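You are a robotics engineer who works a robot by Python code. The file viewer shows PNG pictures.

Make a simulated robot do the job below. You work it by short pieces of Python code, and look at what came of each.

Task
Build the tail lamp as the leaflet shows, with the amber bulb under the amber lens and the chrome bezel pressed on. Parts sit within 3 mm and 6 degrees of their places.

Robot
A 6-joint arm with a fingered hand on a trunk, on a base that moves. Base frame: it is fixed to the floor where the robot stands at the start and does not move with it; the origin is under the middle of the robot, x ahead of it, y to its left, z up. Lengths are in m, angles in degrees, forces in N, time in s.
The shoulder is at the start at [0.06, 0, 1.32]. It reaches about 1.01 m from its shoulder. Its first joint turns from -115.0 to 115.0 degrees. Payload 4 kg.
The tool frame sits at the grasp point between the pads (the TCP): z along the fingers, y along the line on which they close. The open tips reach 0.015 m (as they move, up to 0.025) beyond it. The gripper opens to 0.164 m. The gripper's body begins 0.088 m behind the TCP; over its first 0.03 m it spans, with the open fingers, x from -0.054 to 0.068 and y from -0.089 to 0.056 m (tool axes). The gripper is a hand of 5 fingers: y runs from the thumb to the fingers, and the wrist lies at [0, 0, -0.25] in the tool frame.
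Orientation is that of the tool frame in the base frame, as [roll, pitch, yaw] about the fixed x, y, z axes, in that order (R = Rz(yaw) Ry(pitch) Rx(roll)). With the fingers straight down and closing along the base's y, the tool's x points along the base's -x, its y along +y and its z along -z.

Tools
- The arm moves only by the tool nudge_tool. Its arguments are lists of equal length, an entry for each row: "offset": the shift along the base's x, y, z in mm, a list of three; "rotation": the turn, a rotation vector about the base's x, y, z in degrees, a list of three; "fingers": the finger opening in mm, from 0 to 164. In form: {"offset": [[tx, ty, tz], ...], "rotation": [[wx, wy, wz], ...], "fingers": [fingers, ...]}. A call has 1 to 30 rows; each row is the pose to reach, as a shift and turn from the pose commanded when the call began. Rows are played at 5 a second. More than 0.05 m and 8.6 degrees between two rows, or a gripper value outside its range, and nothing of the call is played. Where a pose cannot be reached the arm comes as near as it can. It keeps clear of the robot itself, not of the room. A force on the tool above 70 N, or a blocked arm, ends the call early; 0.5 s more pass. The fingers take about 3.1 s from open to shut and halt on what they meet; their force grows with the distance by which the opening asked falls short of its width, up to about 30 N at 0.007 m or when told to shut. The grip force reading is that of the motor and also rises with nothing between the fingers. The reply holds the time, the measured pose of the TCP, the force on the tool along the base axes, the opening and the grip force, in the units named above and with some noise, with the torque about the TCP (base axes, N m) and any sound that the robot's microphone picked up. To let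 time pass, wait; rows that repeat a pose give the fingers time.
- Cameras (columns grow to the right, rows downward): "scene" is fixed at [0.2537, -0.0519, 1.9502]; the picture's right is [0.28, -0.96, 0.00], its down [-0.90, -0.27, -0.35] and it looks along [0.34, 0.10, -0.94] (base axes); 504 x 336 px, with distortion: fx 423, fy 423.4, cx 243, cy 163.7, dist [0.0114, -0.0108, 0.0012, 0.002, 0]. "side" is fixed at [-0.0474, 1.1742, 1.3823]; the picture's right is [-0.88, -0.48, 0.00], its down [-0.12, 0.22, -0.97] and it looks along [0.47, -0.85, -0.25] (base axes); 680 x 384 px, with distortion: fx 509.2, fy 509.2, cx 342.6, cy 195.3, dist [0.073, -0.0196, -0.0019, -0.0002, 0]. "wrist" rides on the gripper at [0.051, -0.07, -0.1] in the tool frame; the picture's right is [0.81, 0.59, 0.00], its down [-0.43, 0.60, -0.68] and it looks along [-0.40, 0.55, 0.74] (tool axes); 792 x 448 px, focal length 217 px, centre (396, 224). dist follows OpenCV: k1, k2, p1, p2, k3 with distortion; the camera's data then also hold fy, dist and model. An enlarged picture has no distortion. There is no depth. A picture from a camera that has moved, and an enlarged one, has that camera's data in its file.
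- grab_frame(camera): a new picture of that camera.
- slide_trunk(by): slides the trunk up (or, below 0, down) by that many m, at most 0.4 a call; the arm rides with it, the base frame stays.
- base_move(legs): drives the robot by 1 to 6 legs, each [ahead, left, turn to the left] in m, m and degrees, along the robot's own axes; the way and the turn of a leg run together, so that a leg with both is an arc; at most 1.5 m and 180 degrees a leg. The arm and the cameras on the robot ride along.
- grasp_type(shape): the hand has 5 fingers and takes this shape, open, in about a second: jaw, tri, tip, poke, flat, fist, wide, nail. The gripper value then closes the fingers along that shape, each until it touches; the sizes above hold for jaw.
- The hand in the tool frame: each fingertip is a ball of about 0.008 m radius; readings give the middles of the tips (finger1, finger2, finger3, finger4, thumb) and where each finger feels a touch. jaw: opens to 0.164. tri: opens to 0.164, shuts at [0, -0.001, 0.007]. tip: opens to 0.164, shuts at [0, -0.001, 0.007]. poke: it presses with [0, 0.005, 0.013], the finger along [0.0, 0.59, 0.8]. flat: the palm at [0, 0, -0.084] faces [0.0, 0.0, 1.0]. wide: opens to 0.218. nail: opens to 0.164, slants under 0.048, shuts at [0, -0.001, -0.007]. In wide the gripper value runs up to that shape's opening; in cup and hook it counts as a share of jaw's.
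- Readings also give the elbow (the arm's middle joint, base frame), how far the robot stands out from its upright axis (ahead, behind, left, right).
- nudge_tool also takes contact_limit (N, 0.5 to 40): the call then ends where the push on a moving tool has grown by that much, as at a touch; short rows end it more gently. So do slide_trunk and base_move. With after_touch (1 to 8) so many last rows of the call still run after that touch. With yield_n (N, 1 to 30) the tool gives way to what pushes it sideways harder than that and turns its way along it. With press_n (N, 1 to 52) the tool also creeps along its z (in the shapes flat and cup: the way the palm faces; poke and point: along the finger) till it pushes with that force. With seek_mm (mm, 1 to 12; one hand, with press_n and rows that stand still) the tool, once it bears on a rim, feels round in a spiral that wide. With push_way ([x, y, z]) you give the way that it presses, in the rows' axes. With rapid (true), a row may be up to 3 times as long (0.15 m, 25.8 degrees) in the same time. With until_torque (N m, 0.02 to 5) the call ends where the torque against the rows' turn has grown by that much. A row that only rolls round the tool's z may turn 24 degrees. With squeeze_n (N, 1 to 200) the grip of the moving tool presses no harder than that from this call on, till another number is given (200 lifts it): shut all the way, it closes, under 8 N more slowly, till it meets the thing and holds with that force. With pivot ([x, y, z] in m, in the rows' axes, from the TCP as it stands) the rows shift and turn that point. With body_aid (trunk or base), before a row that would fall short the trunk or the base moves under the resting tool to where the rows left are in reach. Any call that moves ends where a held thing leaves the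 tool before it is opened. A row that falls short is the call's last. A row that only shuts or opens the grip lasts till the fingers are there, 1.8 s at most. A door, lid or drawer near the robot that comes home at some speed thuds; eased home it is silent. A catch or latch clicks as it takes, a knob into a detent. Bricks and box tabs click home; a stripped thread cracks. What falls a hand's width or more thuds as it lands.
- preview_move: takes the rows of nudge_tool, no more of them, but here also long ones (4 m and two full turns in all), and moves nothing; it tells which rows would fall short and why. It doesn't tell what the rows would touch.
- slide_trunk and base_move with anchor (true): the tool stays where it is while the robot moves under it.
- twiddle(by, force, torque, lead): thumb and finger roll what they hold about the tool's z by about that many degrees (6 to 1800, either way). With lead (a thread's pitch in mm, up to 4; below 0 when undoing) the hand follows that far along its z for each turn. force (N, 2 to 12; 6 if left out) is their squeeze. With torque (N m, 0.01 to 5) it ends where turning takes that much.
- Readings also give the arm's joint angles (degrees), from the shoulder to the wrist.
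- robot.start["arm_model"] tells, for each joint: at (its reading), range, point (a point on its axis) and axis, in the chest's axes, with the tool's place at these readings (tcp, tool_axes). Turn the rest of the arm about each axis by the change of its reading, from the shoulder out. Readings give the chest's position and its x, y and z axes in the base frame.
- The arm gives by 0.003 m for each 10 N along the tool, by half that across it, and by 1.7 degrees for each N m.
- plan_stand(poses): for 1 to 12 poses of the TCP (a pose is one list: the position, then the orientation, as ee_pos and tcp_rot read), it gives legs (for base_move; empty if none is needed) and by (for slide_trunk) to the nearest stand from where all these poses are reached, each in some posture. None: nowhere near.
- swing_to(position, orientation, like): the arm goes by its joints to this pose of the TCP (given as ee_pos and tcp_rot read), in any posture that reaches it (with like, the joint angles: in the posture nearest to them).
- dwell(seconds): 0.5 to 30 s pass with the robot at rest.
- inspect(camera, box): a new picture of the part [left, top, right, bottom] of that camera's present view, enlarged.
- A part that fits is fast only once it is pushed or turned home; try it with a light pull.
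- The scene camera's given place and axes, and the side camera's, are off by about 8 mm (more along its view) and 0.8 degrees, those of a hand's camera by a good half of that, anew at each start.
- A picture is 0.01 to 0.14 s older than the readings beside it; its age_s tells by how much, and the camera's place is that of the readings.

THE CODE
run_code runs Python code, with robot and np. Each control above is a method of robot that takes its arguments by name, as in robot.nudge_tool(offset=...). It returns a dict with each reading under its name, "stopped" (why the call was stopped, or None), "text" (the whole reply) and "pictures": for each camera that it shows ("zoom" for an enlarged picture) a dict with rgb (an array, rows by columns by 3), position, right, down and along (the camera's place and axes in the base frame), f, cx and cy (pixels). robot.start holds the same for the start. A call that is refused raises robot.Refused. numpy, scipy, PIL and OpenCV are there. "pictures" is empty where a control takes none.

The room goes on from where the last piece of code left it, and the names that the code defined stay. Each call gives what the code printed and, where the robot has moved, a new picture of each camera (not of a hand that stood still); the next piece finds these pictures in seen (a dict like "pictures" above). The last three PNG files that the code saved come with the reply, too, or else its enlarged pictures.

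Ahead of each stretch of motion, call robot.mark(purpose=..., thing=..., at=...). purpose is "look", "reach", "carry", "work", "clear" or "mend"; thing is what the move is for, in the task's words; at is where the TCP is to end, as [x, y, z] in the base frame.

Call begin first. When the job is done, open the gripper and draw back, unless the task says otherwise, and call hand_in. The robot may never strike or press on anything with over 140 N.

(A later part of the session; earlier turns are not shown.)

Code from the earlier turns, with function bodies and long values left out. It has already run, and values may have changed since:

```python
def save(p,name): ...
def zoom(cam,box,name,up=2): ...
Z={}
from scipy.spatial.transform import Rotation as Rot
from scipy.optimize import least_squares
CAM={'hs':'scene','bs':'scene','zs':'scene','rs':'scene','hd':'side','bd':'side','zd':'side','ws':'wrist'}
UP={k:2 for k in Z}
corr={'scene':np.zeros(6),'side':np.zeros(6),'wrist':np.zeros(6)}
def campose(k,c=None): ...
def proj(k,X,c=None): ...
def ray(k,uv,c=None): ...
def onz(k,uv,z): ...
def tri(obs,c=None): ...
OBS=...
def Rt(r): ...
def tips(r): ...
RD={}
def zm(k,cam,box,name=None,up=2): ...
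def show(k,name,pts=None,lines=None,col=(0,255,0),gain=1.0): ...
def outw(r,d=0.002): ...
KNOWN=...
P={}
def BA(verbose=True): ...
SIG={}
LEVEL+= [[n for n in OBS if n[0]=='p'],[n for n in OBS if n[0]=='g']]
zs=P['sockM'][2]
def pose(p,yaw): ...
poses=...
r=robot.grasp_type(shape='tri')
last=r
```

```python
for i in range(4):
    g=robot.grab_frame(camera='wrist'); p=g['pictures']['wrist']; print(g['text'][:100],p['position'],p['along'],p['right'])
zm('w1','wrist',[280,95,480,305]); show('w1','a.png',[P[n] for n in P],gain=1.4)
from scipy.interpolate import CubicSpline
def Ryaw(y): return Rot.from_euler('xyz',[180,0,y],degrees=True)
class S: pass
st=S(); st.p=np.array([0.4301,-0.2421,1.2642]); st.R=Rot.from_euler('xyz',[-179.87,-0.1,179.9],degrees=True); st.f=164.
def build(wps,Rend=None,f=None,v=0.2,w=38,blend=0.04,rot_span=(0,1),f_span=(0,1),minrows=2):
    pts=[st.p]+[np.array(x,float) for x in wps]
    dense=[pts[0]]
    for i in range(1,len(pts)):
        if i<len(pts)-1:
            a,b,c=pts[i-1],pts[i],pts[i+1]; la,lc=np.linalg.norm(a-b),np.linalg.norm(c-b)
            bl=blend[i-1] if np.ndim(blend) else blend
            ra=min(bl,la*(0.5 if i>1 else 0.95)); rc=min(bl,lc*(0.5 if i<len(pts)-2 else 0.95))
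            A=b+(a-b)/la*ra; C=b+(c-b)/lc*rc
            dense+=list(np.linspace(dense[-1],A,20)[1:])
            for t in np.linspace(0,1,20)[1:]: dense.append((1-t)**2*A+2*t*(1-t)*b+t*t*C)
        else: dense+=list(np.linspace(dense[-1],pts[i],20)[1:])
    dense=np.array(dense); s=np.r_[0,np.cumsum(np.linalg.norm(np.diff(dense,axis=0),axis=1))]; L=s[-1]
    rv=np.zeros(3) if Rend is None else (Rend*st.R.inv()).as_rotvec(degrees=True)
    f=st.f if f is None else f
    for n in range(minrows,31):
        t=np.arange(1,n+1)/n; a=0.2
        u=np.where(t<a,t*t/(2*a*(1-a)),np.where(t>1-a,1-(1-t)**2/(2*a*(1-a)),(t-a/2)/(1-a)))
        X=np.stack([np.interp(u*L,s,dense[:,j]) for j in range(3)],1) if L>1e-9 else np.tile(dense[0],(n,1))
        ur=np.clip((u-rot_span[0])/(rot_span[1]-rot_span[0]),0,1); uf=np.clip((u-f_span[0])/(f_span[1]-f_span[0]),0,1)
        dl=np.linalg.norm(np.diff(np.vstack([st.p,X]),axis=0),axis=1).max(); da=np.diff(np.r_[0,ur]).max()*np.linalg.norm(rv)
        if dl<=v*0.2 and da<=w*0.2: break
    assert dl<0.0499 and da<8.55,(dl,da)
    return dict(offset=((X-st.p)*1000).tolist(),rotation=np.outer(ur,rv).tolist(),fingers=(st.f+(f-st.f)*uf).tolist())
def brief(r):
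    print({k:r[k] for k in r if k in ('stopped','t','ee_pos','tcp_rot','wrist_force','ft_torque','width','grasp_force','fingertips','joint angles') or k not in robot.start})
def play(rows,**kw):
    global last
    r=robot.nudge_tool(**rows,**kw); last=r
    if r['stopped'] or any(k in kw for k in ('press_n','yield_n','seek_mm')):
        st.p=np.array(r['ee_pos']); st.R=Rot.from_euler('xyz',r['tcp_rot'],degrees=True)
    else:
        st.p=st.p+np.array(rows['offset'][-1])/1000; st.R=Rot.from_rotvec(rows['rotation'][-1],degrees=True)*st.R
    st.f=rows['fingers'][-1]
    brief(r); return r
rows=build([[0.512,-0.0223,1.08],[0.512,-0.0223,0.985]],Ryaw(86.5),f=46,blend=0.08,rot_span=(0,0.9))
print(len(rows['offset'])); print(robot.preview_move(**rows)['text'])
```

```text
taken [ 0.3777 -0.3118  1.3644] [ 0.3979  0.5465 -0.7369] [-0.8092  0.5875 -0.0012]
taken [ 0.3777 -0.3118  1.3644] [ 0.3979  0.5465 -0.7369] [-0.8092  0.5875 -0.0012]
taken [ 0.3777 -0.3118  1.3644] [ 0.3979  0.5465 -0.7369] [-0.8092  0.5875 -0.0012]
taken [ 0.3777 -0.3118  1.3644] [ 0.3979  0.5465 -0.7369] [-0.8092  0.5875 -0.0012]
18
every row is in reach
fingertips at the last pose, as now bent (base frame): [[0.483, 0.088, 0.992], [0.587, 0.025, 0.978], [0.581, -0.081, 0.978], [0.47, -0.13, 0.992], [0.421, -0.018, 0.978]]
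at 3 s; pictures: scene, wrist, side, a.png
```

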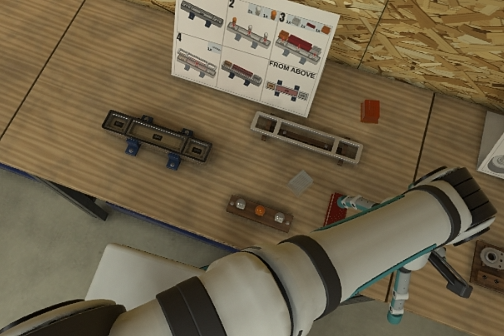

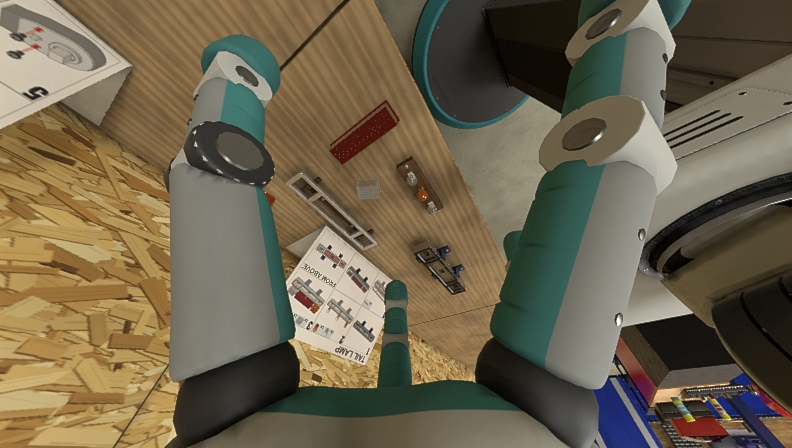

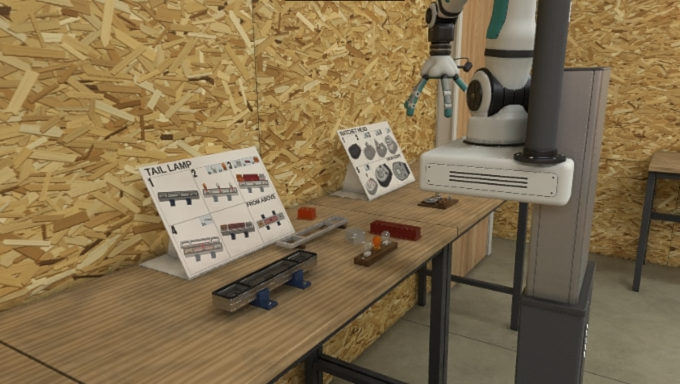

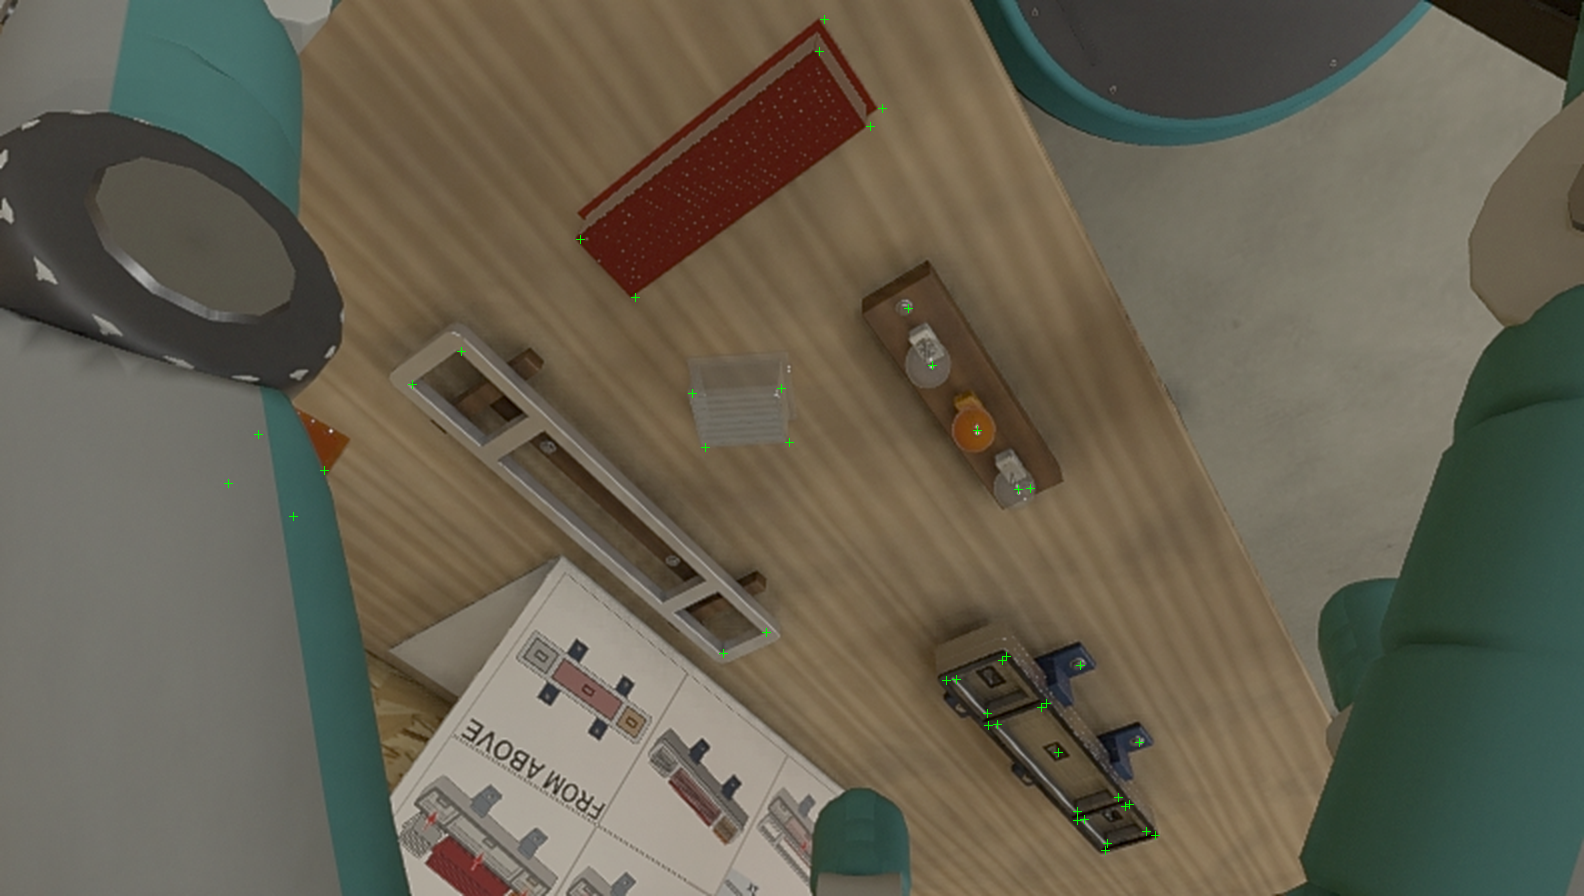

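```python
robot.mark(purpose='reach',thing='amber bulb',at=[0.512,-0.022,0.931])
r=play(rows)
Z['w2']=robot.grab_frame(camera='wrist')['pictures']['wrist'];CAM['w2']='wrist';UP['w2']=2;RD['w2']=r
show('w2','a.png',[P[n] for n in P]+[list(t)+[0.008] for t in tips(r)],gain=1.3)
zm('d2','side',[325,170,438,274]); show('d2','b.png',[list(t)+[0.008] for t in tips(r)])
```

```text
{'stopped': None, 't': 7.5, 'ee_pos': [0.5133, -0.0235, 0.9836], 'tcp_rot': [-180.0, 0.2, 86.7], 'wrist_force': [-0.1, 0.0, 0.0], 'ft_torque': [-0.04, -0.03, 0.02], 'width': 0.0453, 'grasp_force': 0.0, 'fingertips': [[0.1073, -0.0351, -0.0052], [0.0181, 0.0254, 0.0079], [-0.0185, 0.0242, 0.0071], [-0.1068, -0.0348, -0.0069], [0.0001, -0.0304, 0.0068]], 'joint angles': [4.3, 25.2, 0.0, 143.3, -0.6, 11.4, -0.5], "joints allow a turn about the tool's z of": [170.0, -170.0]}
at 8 s; pictures: scene, wrist, side, a.png, b.png
```

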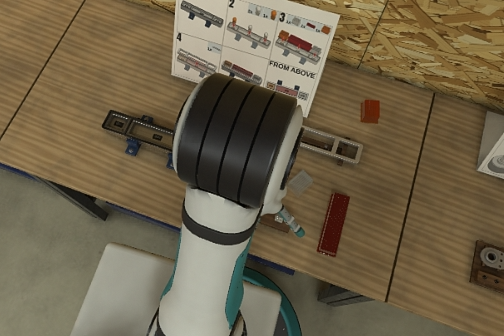

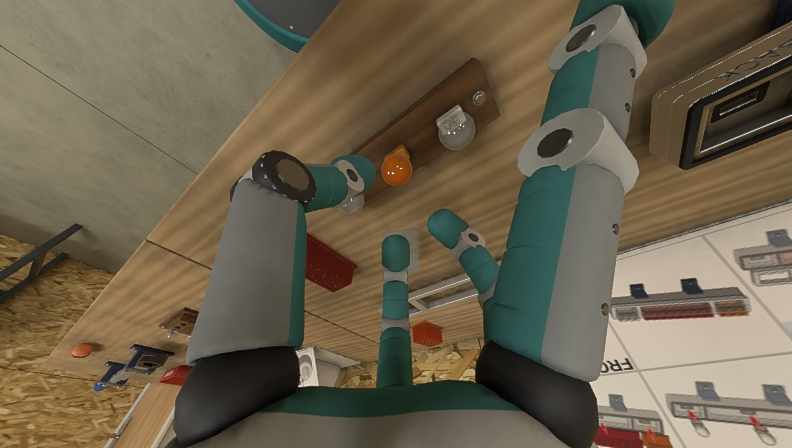

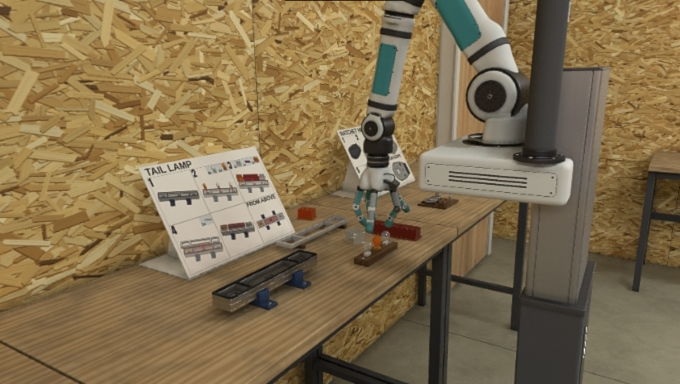

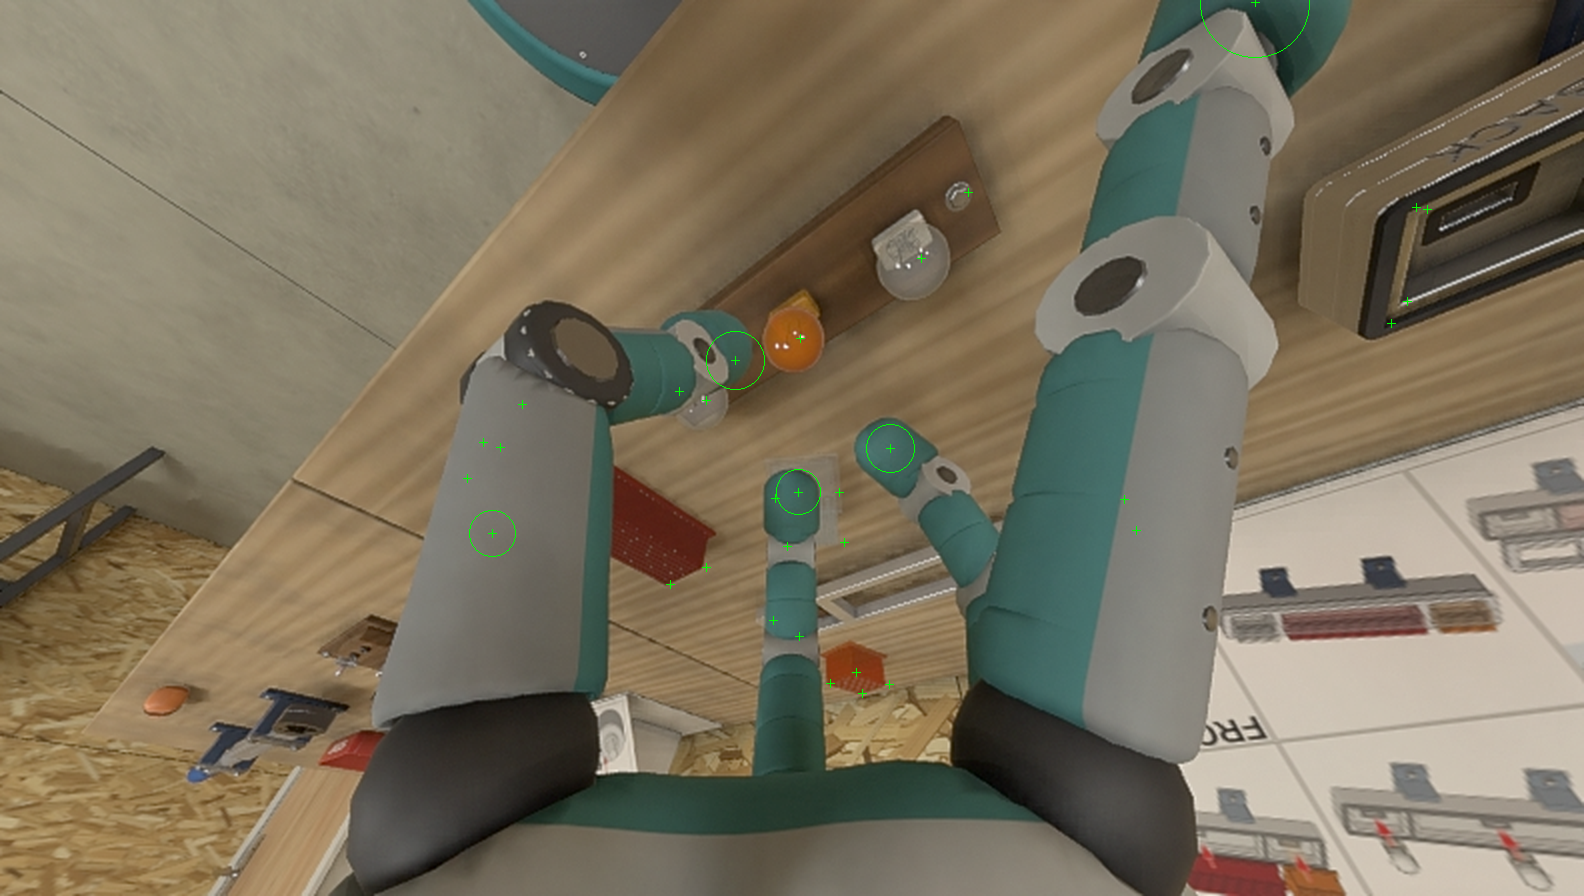

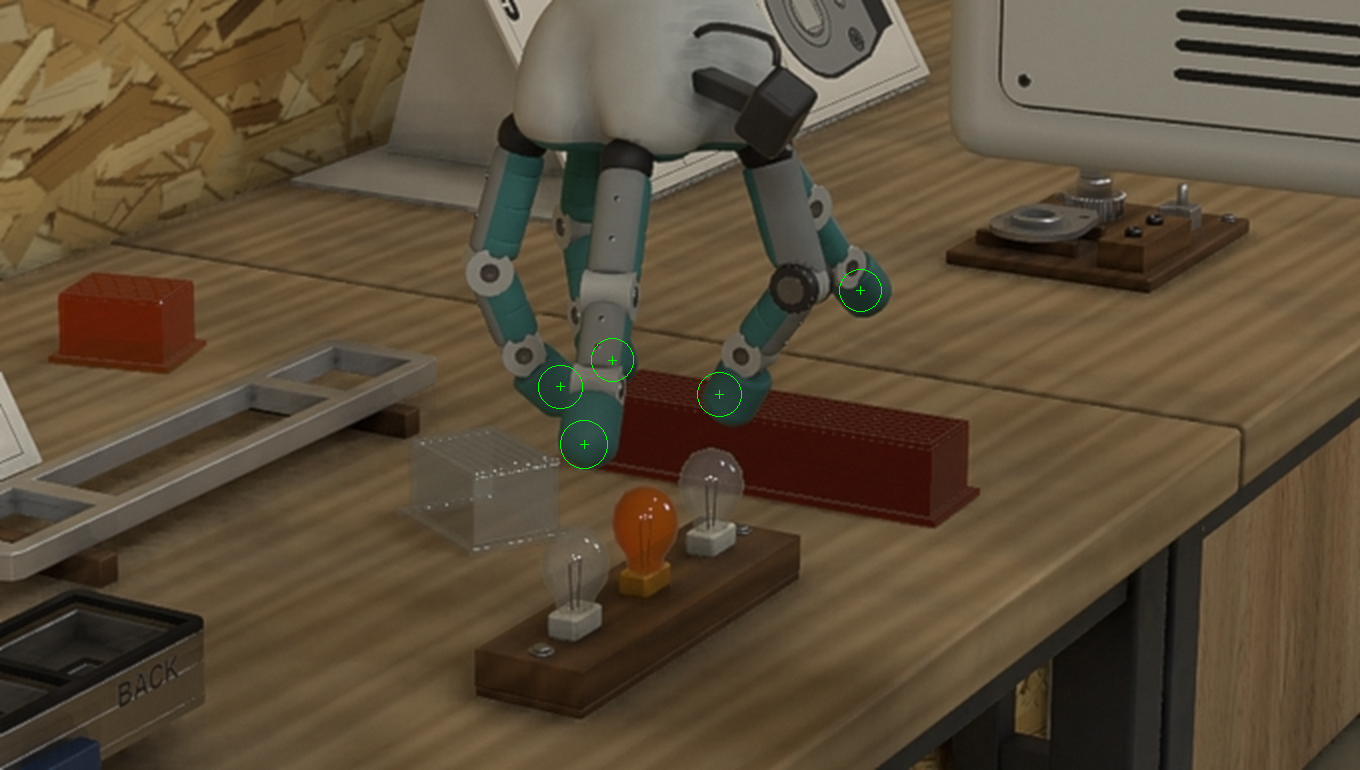

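```python
zm('w2a','wrist',[300,45,620,226]); show('w2a','a.png',gain=1.3)
zm('w2b','wrist',[560,30,792,180]); show('w2b','b.png',gain=1.6)
zm('w2c','wrist',[290,220,502,360]); show('w2c','c.png',gain=1.4)
```

```text
at 8 s; pictures: a.png, b.png, c.png
```

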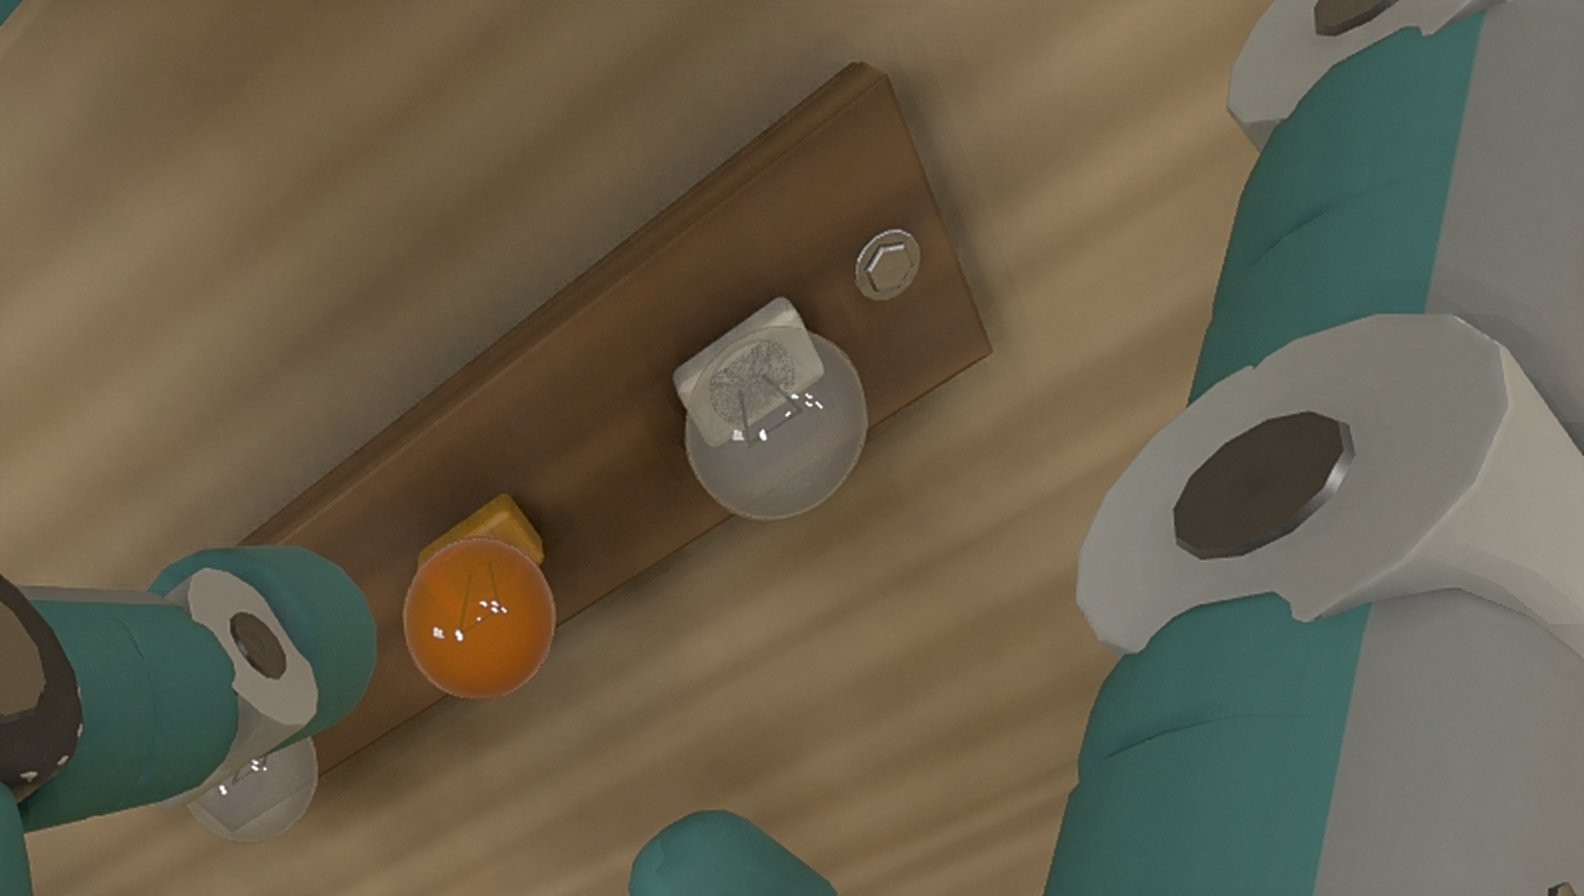

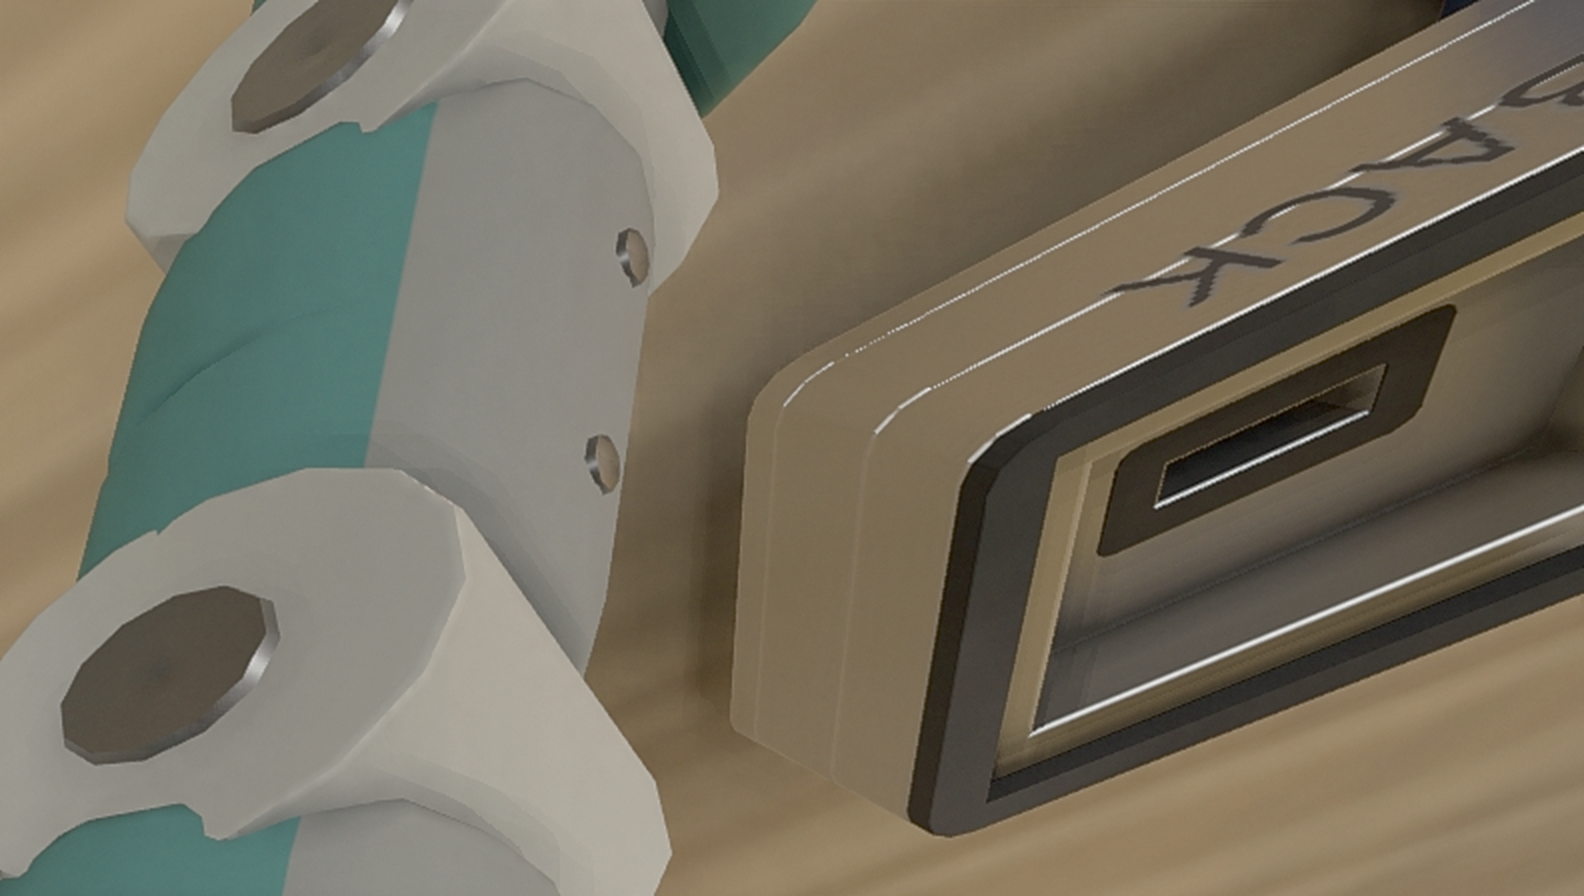

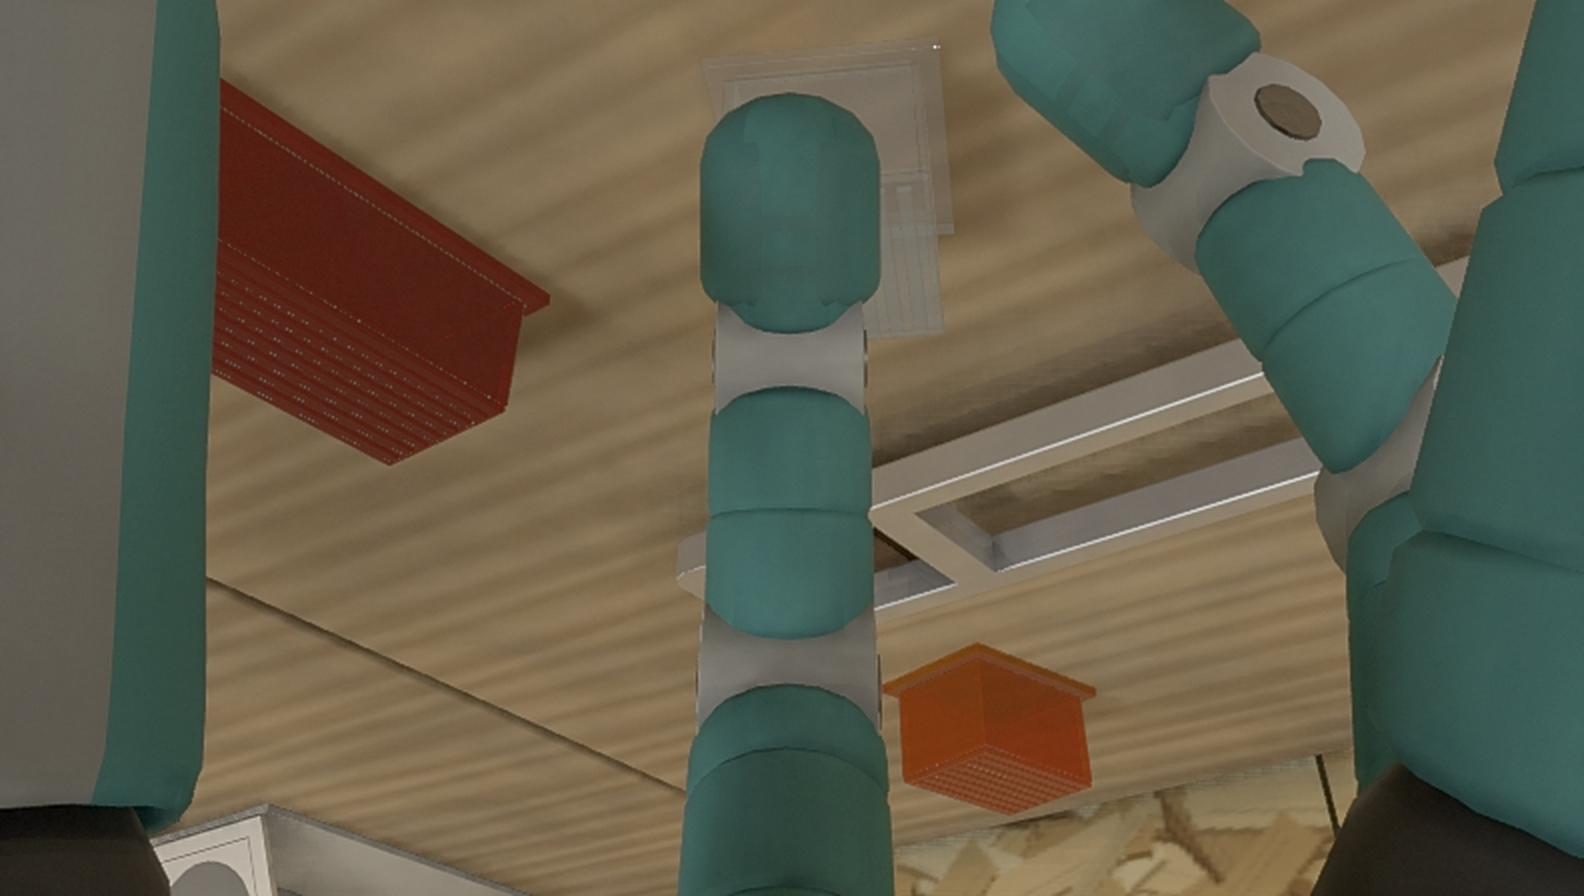

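```python
GRP={'ws':0,'wb':0,'w0':0,'w1':1,'w2':2,'w2a':2,'w2b':2,'w2c':2}
gcor={}
def campose(k,c=None):
    c=corr if c is None else c
    if k not in _RC:
        p=Z[k]; R=np.stack([p['right'],p['down'],p['along']],1).astype(float); u,_,vt=np.linalg.svd(R); _RC[k]=(np.array(p['position'],float),u@vt)
    o,R=_RC[k]; d=c[CAM[k]]
    if k in GRP and ('G%s'%GRP[k]) in c: d=d+c['G%s'%GRP[k]]
    return o+R@d[:3], R@Rot.from_rotvec(d[3:]).as_matrix()
_RC={}
RDG={0:robot.start,2:RD['w2']}
# nominal wrist camera in the tool frame
def camtool(k,r):
    p=Z[k]; R=np.stack([p['right'],p['down'],p['along']],1); T=Rt(r); return T.T@(p['position']-np.array(r['ee_pos'])),T.T@R
print(camtool('w0',robot.start),camtool('w2',RD['w2']))
CT_o=np.array([0.051,-0.0702,-0.1]); _a=np.radians(36)
_r=np.array([np.cos(_a),np.sin(_a),0]); _l=np.array([-0.3985,0.5484,0.7352]); _l/=np.linalg.norm(_l); CT_R=np.stack([_r,np.cross(_l,_r),_l],1); print(CT_R)
def projT(k,X,c=None):
    c=corr if c is None else c; d=c['wrist']; o=CT_o+CT_R@d[:3]; R=CT_R@Rot.from_rotvec(d[3:]).as_matrix(); p=Z[k]; q=(np.array(X)-o)@R
    return np.array([p['f']*q[0]/q[2]+p['cx'],p['f']*q[1]/q[2]+p['cy']])*UP[k]
def pol(r,a,z): return np.array([r*np.cos(np.radians(a)),r*np.sin(np.radians(a)),z])
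for X in [pol(.033,126,.003),pol(.052,126,-.03),pol(.052,126,-.055)]: print(projT('w2c',X))
UONLY=[('w2c',pol(.033,126,.003),790,2),('w2c',pol(.052,126,-.03),790,2),('w2c',pol(.052,126,-.055),786,2),('w0',pol(.092,126,.003),792.5,1)]
def add(k,**d):
    for n,uv in d.items(): OBS.setdefault(n,{})[k]=uv
add('w2a',rackL=(887,268),bL=(776,422),bA=(479,618),bR=(251,772),rkNL=(886,75),rkFL=(992,351))
add('b1',rackL=(148,239),rackR=(808,470),bL=(250,244),bA=(479,325),bR=(711,407),rkNL=(78,322),rkFL=(148,138),rkFR=(878,393),rkNR=(813,577))
add('bd',rkNL=(524,609),rkFL=(348,573),rkNR=(875,389))
add('wb',rackR=(610,270),rackL=(998,679),bR=(666,415),bA=(809,561),bL=(939,694),rkNL=(1087,662),rkNR=(665,191),rkFR=(510,283))
add('w2b',p3FR=(1030,738),g3FR=(987,802),g3NR=(1057,459),p3NR=(1090,459),sockR=(1277,434))
add('h2',sockR=(680,387)); add('h1',sockL=(253,288))
add('w2c',redFL=(505,409),redFR=(389,465),ambNL=(985,743),ambFL=(1091,785),ambNR=(904,782),ambFR=(1011,813),clF=(943,333),clL=(930,173))
add('w1',rackR=(904,307),bR=(928,365),bA=(974,430),redFR=(577,238),redFL=(632,297),redfNR=(821,18),redfNL=(878,108),redNL=(866,126),boltR=(1078,664),boltL=(1137,741),sockM=(1056,751),sockR=(991,676),sockL=(1112,815),bzFR=(409,384),bzNL=(763,632),rkNL=(1062,480),rkFR=(863,312))
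LEVEL+=[['rkNL','rkFL','rkFR','rkNR'],['sockL','sockM','sockR']]
V2=outw(RD['w2'])
SIG.update(w2a=3,w2b=5,w2c=3,wb=3)
def BA(verbose=True,only=None):
    names=[n for n in OBS if len(OBS[n])>1]
    for g in set(GRP[k] for n in names for k in OBS[n] if k in GRP): corr.setdefault('G%s'%g,np.zeros(6))
    cams=list(corr); nc=len(cams)
    x0=np.concatenate([corr[c] for c in cams]+[P[n] if n in P else tri(OBS[n]) for n in names])
    idx={n:i for i,n in enumerate(names)}
    VO={k:([idx[n] for n in names if k in OBS[n]],np.array([OBS[n][k] for n in names if k in OBS[n]],float)) for k in Z if any(k in OBS[n] for n in names)}
    def f(x):
        c={cn:x[6*i:6*i+6] for i,cn in enumerate(cams)}; p=x[6*nc:].reshape(-1,3); res=[]
        for cn in cams:
            if cn[0]=='G': res+=[c[cn][:3]/0.0004,c[cn][3:]/np.radians(.1)]; continue
            s=0.55 if cn=='wrist' else 1
            res+=[c[cn][:3]/(np.array([.005,.005,.008])*s),c[cn][3:]/(np.radians(.5)*s)]
        for k,(ii,uv) in VO.items(): res.append(((proj(k,p[ii],c)-uv)/SIG.get(k,2.0)).ravel())
        for k,X,uv,s in KNOWN: res.append((proj(k,X,c)-uv)/s)
        for k,X,u,s in UONLY: res.append([(projT(k,X,c)[0]-u)/s])
        for L in LEVEL:
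            z=np.array([p[idx[n],2] for n in L if n in idx]); res.append((z-z.mean())/0.0003)
        return np.concatenate(res)
    s=least_squares(f,x0,x_scale=0.001,loss='soft_l1',f_scale=2,max_nfev=40); x=s.x
    corr.update({cn:x[6*i:6*i+6] for i,cn in enumerate(cams)}); P.update({n:x[6*nc+3*i:6*nc+3*i+3] for n,i in idx.items()})
    if verbose:
        for cn in cams: print(cn,np.round(corr[cn][:3]*1000,1),np.round(np.degrees(corr[cn][3:]),2))
        for n in names:
            if only is None or n in only: print(n,P[n],{k:np.round(proj(k,P[n])-uv).astype(int).tolist() for k,uv in OBS[n].items()})
        print([np.round(proj(k,X)-uv).tolist() for k,X,uv,s in KNOWN],[round(projT(k,X)[0]-u,1) for k,X,u,s in UONLY])
KNOWN=[x for x in KNOWN if x[0]!='w0']
BA()
show('d2','a.png',[list(t)+[0.0105] for t in V2]+[list(P['bA'])+[.012]])
show('w2','b.png',[list(t)+[0.0105] for t in V2]+[list(P['bA'])+[.012]])
```

```text
(array([ 0.0532, -0.0691, -0.1002]), array([[ 0.8088, -0.4313, -0.3998],
       [ 0.588 ,  0.5933,  0.5497],
       [ 0.0001, -0.6796,  0.7335]])) (array([ 0.0514, -0.0721, -0.101 ]), array([[ 0.8086, -0.4331, -0.3982],
       [ 0.5883,  0.5943,  0.5483],
       [-0.0007, -0.6777,  0.7353]]))
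[[ 0.809  -0.4321 -0.3985]
 [ 0.5878  0.5948  0.5484]
 [ 0.     -0.6779  0.7352]]
[812.7215 206.0326]
[816.1027 575.6233]
[819.2089 847.9557]
scene [  7.6  -0.5 -12.9] [-0.16 -0.25  0.22]
side [4.  0.9 3. ] [ 0.36 -0.37  0.44]
wrist [ 2.3 -2.4  2.5] [-0.55 -0.69  0.28]
G0 [-0.1 -0.   0. ] [ 0.01 -0.12  0.04]
G1 [ 0.1  0.1 -0. ] [-0.06  0.03  0.07]
G2 [-0.  -0.1  0. ] [-0.01  0.01 -0.04]
boltL [0.5845 0.3632 0.8918] {'hs': [0, 0], 'hd': [1, 1], 'ws': [-2, 2], 'w1': [0, 1]}
boltR [0.577  0.2404 0.8918] {'hs': [-1, -1], 'hd': [1, 0], 'ws': [-1, 2], 'w1': [-1, 1]}
rackL [0.5168 0.053  0.9011] {'bs': [1, 0], 'bd': [1, 1], 'ws': [-2, 1], 'w2a': [3, -3], 'b1': [1, 0], 'wb': [-1, -2]}
rackR [ 0.5073 -0.0975  0.901 ] {'bs': [0, 0], 'bd': [-3, -2], 'ws': [0, 0], 'b1': [1, 2], 'wb': [2, -1], 'w1': [1, 1]}
bL [0.5151 0.0294 0.9265] {'bs': [-1, 1], 'bd': [-1, 0], 'ws': [0, 3], 'w2a': [0, 2], 'b1': [0, 1], 'wb': [1, 0]}
bA [ 0.512  -0.0222  0.9266] {'bs': [0, 0], 'bd': [0, 1], 'ws': [1, 1], 'w2a': [1, 2], 'b1': [1, 0], 'wb': [1, 0], 'w1': [0, 0]}
bR [ 0.509  -0.0736  0.9265] {'bs': [0, 0], 'bd': [0, 0], 'ws': [1, 0], 'w2a': [-1, 0], 'b1': [1, -1], 'wb': [1, 0], 'w1': [1, 0]}
redFL [ 0.6158 -0.1942  0.9133] {'rs': [1, 0], 'bd': [0, 0], 'ws': [1, 0], 'w2c': [1, 0], 'w1': [0, 0]}
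redFR [ 0.6146 -0.2336  0.9134] {'rs': [0, 1], 'bd': [-1, -1], 'ws': [1, -1], 'w2c': [1, -1], 'w1': [-1, 0]}
redNL [ 0.465  -0.1899  0.9133] {'rs': [1, -1], 'bd': [2, 1], 'ws': [-1, 4], 'w1': [1, 0]}
redNR [ 0.4644 -0.2288  0.9133] {'rs': [0, 0], 'bd': [1, 0], 'ws': [0, 0]}
redfNL [ 0.4612 -0.1855  0.8842] {'rs': [0, -1], 'bd': [1, 0], 'ws': [0, 2], 'w1': [0, 0]}
redfNR [ 0.4599 -0.2326  0.8837] {'rs': [-1, 0], 'bd': [1, 0], 'ws': [-1, -1], 'w1': [-1, 0]}
ambFL [ 0.9039 -0.2182  0.9133] {'zs': [0, 0], 'zd': [0, -1], 'w2c': [1, 0]}
ambFR [ 0.9107 -0.2568  0.9133] {'zs': [0, 1], 'zd': [-1, 0], 'w2c': [-2, 1]}
ambNL [ 0.8531 -0.227   0.9133] {'zs': [0, 1], 'zd': [0, 1], 'w2c': [1, 5]}
ambNR [ 0.8606 -0.2659  0.9134] {'zs': [0, 0], 'zd': [0, 1], 'w2c': [0, -1]}
clF [ 0.6537 -0.1005  0.9132] {'bs': [1, -1], 'bd': [2, -1], 'ws': [1, 1], 'w2c': [1, -2]}
clL [ 0.6105 -0.0732  0.9133] {'bs': [-2, 1], 'bd': [-1, 0], 'ws': [-3, 0], 'w2c': [-2, 0]}
clN [ 0.5902 -0.1053  0.9134] {'bs': [-2, 4], 'bd': [-3, 0], 'ws': [-5, -3]}
clR [ 0.6333 -0.1326  0.9133] {'bs': [-1, -3], 'bd': [3, 0], 'ws': [-1, -1]}
sockM [0.632  0.2988 0.9175] {'h1': [-1, -3], 'h2': [1, -2], 'hd': [6, 1], 'ws': [2, -1], 'w1': [0, 0]}
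bzFL [0.7815 0.0533 0.9039] {'zs': [0, 2], 'zd': [-1, 0]}
bzNL [0.7401 0.0546 0.9039] {'zs': [0, 0], 'zd': [0, 0], 'w1': [0, -1]}
bzFR [ 0.765  -0.2304  0.9038] {'zs': [-1, 0], 'zd': [0, -1], 'w1': [0, -1]}
bzNR [ 0.7236 -0.2271  0.9038] {'zs': [0, -1], 'zd': [1, 0]}
p1FL [0.659  0.4374 0.9282] {'h1': [0, 1], 'hd': [-1, 0]}
p1FR [0.6562 0.3881 0.9281] {'h1': [0, 0], 'hd': [0, 0]}
p1NL [0.6214 0.4397 0.928 ] {'h1': [0, 0], 'hd': [0, -1]}
p1NR [0.6187 0.39   0.9281] {'h1': [0, -1], 'hd': [1, 0]}
p2FL [0.6552 0.3729 0.9283] {'h1': [1, 1], 'hd': [-1, 1]}
p2FR [0.6463 0.2238 0.928 ] {'h2': [0, -2], 'hd': [2, 0]}
p2NL [0.6171 0.3739 0.9281] {'h1': [0, 1], 'hd': [-1, 0]}
p2NR [0.6082 0.2249 0.9281] {'h2': [0, 0], 'hd': [0, 0]}
p3FL [0.6449 0.2067 0.928 ] {'h2': [0, -1], 'hd': [1, 0]}
p3FR [0.6422 0.1575 0.9281] {'h2': [1, -1], 'hd': [0, 0], 'w2b': [1, -2]}
p3NR [0.6037 0.1595 0.9282] {'h2': [0, 2], 'hd': [-2, 1], 'w2b': [0, 2]}
g1FL [0.664  0.4424 0.9307] {'h1': [0, 2], 'hd': [-2, -1]}
g1FR [0.6605 0.3817 0.9308] {'h1': [1, 0], 'hd': [0, 1]}
g1NR [0.6124 0.3846 0.9307] {'h1': [0, 1], 'hd': [-1, -1]}
g1NL [0.6164 0.4459 0.9304] {'h1': [-1, -2], 'hd': [1, -2]}
g3FR [0.647  0.1519 0.9307] {'h2': [0, -2], 'hd': [1, 0], 'w2b': [0, -1]}
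g3NR [0.5982 0.1545 0.931 ] {'h2': [1, 0], 'hd': [0, 2], 'w2b': [-1, -2]}
g2FR [0.6508 0.2173 0.9307] {'h2': [0, 0], 'hd': [0, 0]}
g2NR [0.6021 0.2198 0.9307] {'h2': [0, 0], 'hd': [0, -1]}
rkNL [0.4955 0.0627 0.8994] {'w2a': [-2, -1], 'b1': [0, -2], 'bd': [-1, 0], 'wb': [1, -3], 'w1': [1, 0]}
rkFL [0.5391 0.0602 0.8992] {'w2a': [0, 0], 'b1': [0, 0], 'bd': [0, -1]}
rkFR [ 0.5286 -0.1076  0.8993] {'b1': [0, 0], 'wb': [0, -2], 'w1': [-1, 2]}
rkNR [ 0.4856 -0.1042  0.8991] {'b1': [1, 2], 'bd': [-1, -1], 'wb': [0, 3]}
sockR [0.6243 0.1838 0.9175] {'w2b': [-2, 1], 'h2': [-1, 0], 'w1': [0, 0]}
sockL [0.6384 0.4137 0.9175] {'h1': [0, 0], 'w1': [-1, -1]}
[[4.0, -1.0], [-0.0, 3.0], [-3.0, 4.0], [1.0, -2.0], [-2.0, -5.0], [5.0, 2.0]] [np.float64(-0.9), np.float64(-0.7), np.float64(1.4), np.float64(0.3)]
at 8 s; pictures: a.png, b.png
```

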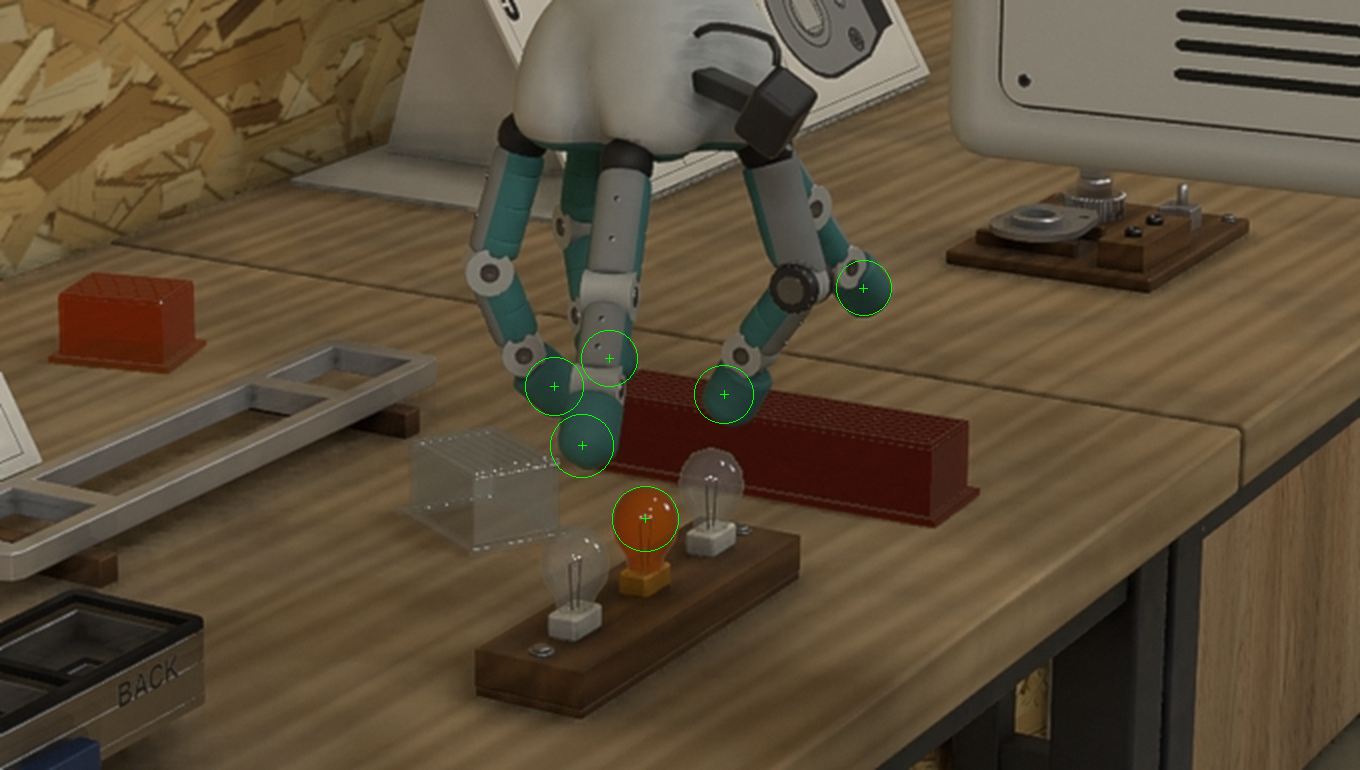

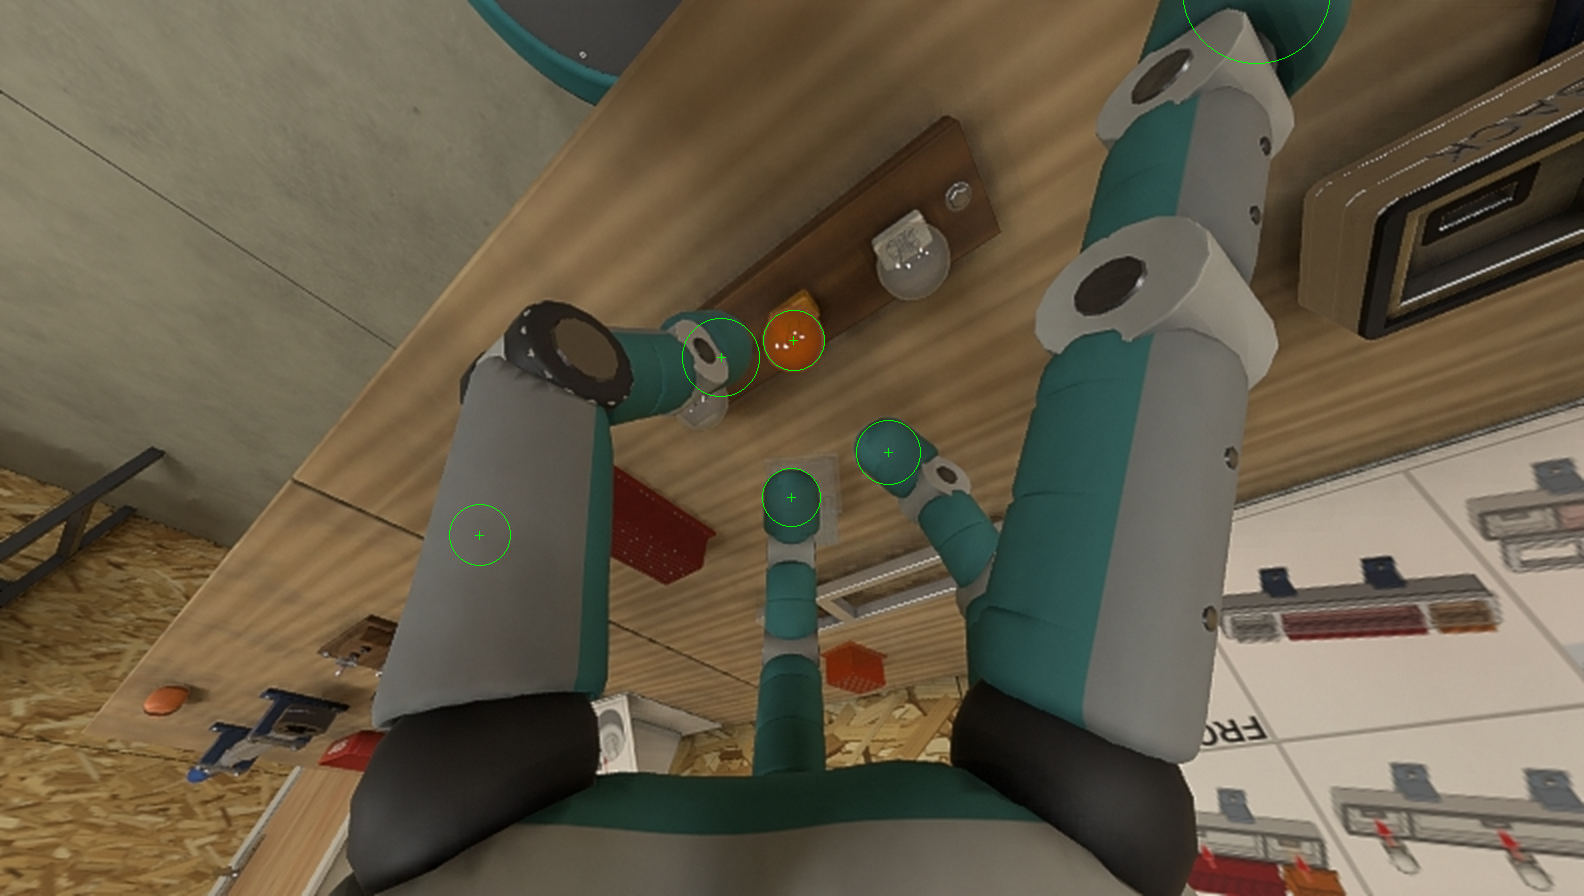

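```python
def tcpcam(p=None):
    if p is None: p=robot.grab_frame(camera='wrist')['pictures']['wrist']
    R=np.stack([p['right'],p['down'],p['along']],1); u,_,vt=np.linalg.svd(R); T=(u@vt)@CT_R.T
    return np.array(p['position'])-T@CT_o,T
def eul(T): return Rot.from_matrix(T).as_euler('xyz',degrees=True)
def vt_(r,p):
    o,T=tcpcam(p); t=np.array(r['fingertips']).copy(); n=t[:,:2]/np.linalg.norm(t[:,:2],axis=1)[:,None]; t[:,:2]+=0.002*n; t[:,2]-=0.002; return o+t@T.T
V0=vt_(robot.start,Z['w0'])
KNOWN=[('fd',V0[0],(1008,606),8),('fd',V0[1],(789,634),8),('fd',V0[2],(347,618),8),('fd',V0[4],(717,575),8),('fs',V0[2],(168,211),12),('fs',V0[3],(805,192),12)]
V2=vt_(RD['w2'],Z['w2']); KNOWN+=[('d2',V2[0],(588,440),5),('d2',V2[3],(865,290),5)]
BA(only=['bA','bL','bR','sockL','sockM','sockR'])
o,T=tcpcam(); print(o,eul(T))
st.p=o.copy(); st.R=Rot.from_matrix(T)
g=P['bA']+[0,0,0.007]
robot.mark(purpose='reach',thing='amber bulb',at=g.round(4).tolist())
r=play(build([g],Ryaw(86.5),f=38,v=0.07))
def look(k,name=None,box=None,**kw):
    global ngrp
    if box is None:
        Z[k]=robot.grab_frame(camera='wrist')['pictures']['wrist'];CAM[k]='wrist';UP[k]=2
    else: zm(k,'wrist',box)
    GRP[k]=round(last['t']*10)+100; RD[k]=last
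    if name: show(k,name,**kw)
o,T=tcpcam(); print('cam tcp',o,eul(T))
look('w3','a.png',[290,130,502,300],pts=[list(P['bA'])+[.012]],gain=1.3)
zm('d3','side',[325,210,438,274]); show('d3','b.png',[list(t)+[0.008] for t in o+np.array(r['fingertips'])@T.T])
```

```text
scene [  6.1   0.9 -14.5] [-0.09 -0.2   0.26]
side [ 3.5  1.  -0.1] [ 0.36 -0.34  0.47]
wrist [ 2.3 -2.9  2.1] [-0.57 -0.68  0.33]
G0 [-0.1 -0.  -0. ] [ 0.01 -0.09  0.04]
G1 [ 0.1  0.1 -0. ] [-0.07  0.04  0.07]
G2 [-0.  -0.2  0. ] [ 0.01 -0.01 -0.04]
bL [0.5148 0.0297 0.9262] {'bs': [0, 1], 'bd': [-1, 0], 'ws': [0, 3], 'w2a': [0, 2], 'b1': [0, 1], 'wb': [1, 0]}
bA [ 0.5117 -0.0219  0.9262] {'bs': [0, 0], 'bd': [0, 1], 'ws': [1, 1], 'w2a': [1, 2], 'b1': [1, 0], 'wb': [1, 0], 'w1': [0, 0]}
bR [ 0.5086 -0.0733  0.9262] {'bs': [0, 0], 'bd': [0, 0], 'ws': [1, 0], 'w2a': [-1, 0], 'b1': [1, -1], 'wb': [1, 0], 'w1': [1, 0]}
sockM [0.6321 0.2996 0.9172] {'h1': [-1, -3], 'h2': [1, -2], 'hd': [6, 1], 'ws': [2, -1], 'w1': [0, 0]}
sockR [0.6243 0.1843 0.9173] {'w2b': [-2, 1], 'h2': [-1, 0], 'w1': [0, 0]}
sockL [0.6387 0.4146 0.9173] {'h1': [0, 0], 'w1': [-1, -1]}
[[6.0, -0.0], [2.0, 2.0], [-0.0, 3.0], [3.0, -2.0], [-7.0, -3.0], [-1.0, 4.0], [-2.0, 3.0], [2.0, -4.0]] [np.float64(-1.2), np.float64(-0.7), np.float64(1.6), np.float64(0.3)]
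[ 0.5114 -0.023   0.9846] [179.9853   0.156   86.6611]
{'stopped': None, 't': 9.0, 'ee_pos': [0.5129, -0.0228, 0.9337], 'tcp_rot': [-180.0, 0.2, 86.7], 'wrist_force': [-0.3, -0.2, -0.5], 'ft_torque': [-0.01, 0.0, -0.03], 'width': 0.0378, 'grasp_force': 0.1, 'fingertips': [[0.1082, -0.0344, -0.0064], [0.0146, 0.0193, 0.0043], [-0.0137, 0.0193, 0.0048], [-0.1072, -0.0349, -0.0074], [0.0003, -0.024, 0.0048]], 'joint angles': [4.2, 35.7, 0.0, 140.4, -1.6, 3.9, 0.6], "joints allow a turn about the tool's z of": [180.0, -180.0]}
cam tcp [ 0.5126 -0.0216  0.9324] [179.9742   0.1821  86.6341]
at 9 s; pictures: scene, wrist, side, a.png, b.png
```

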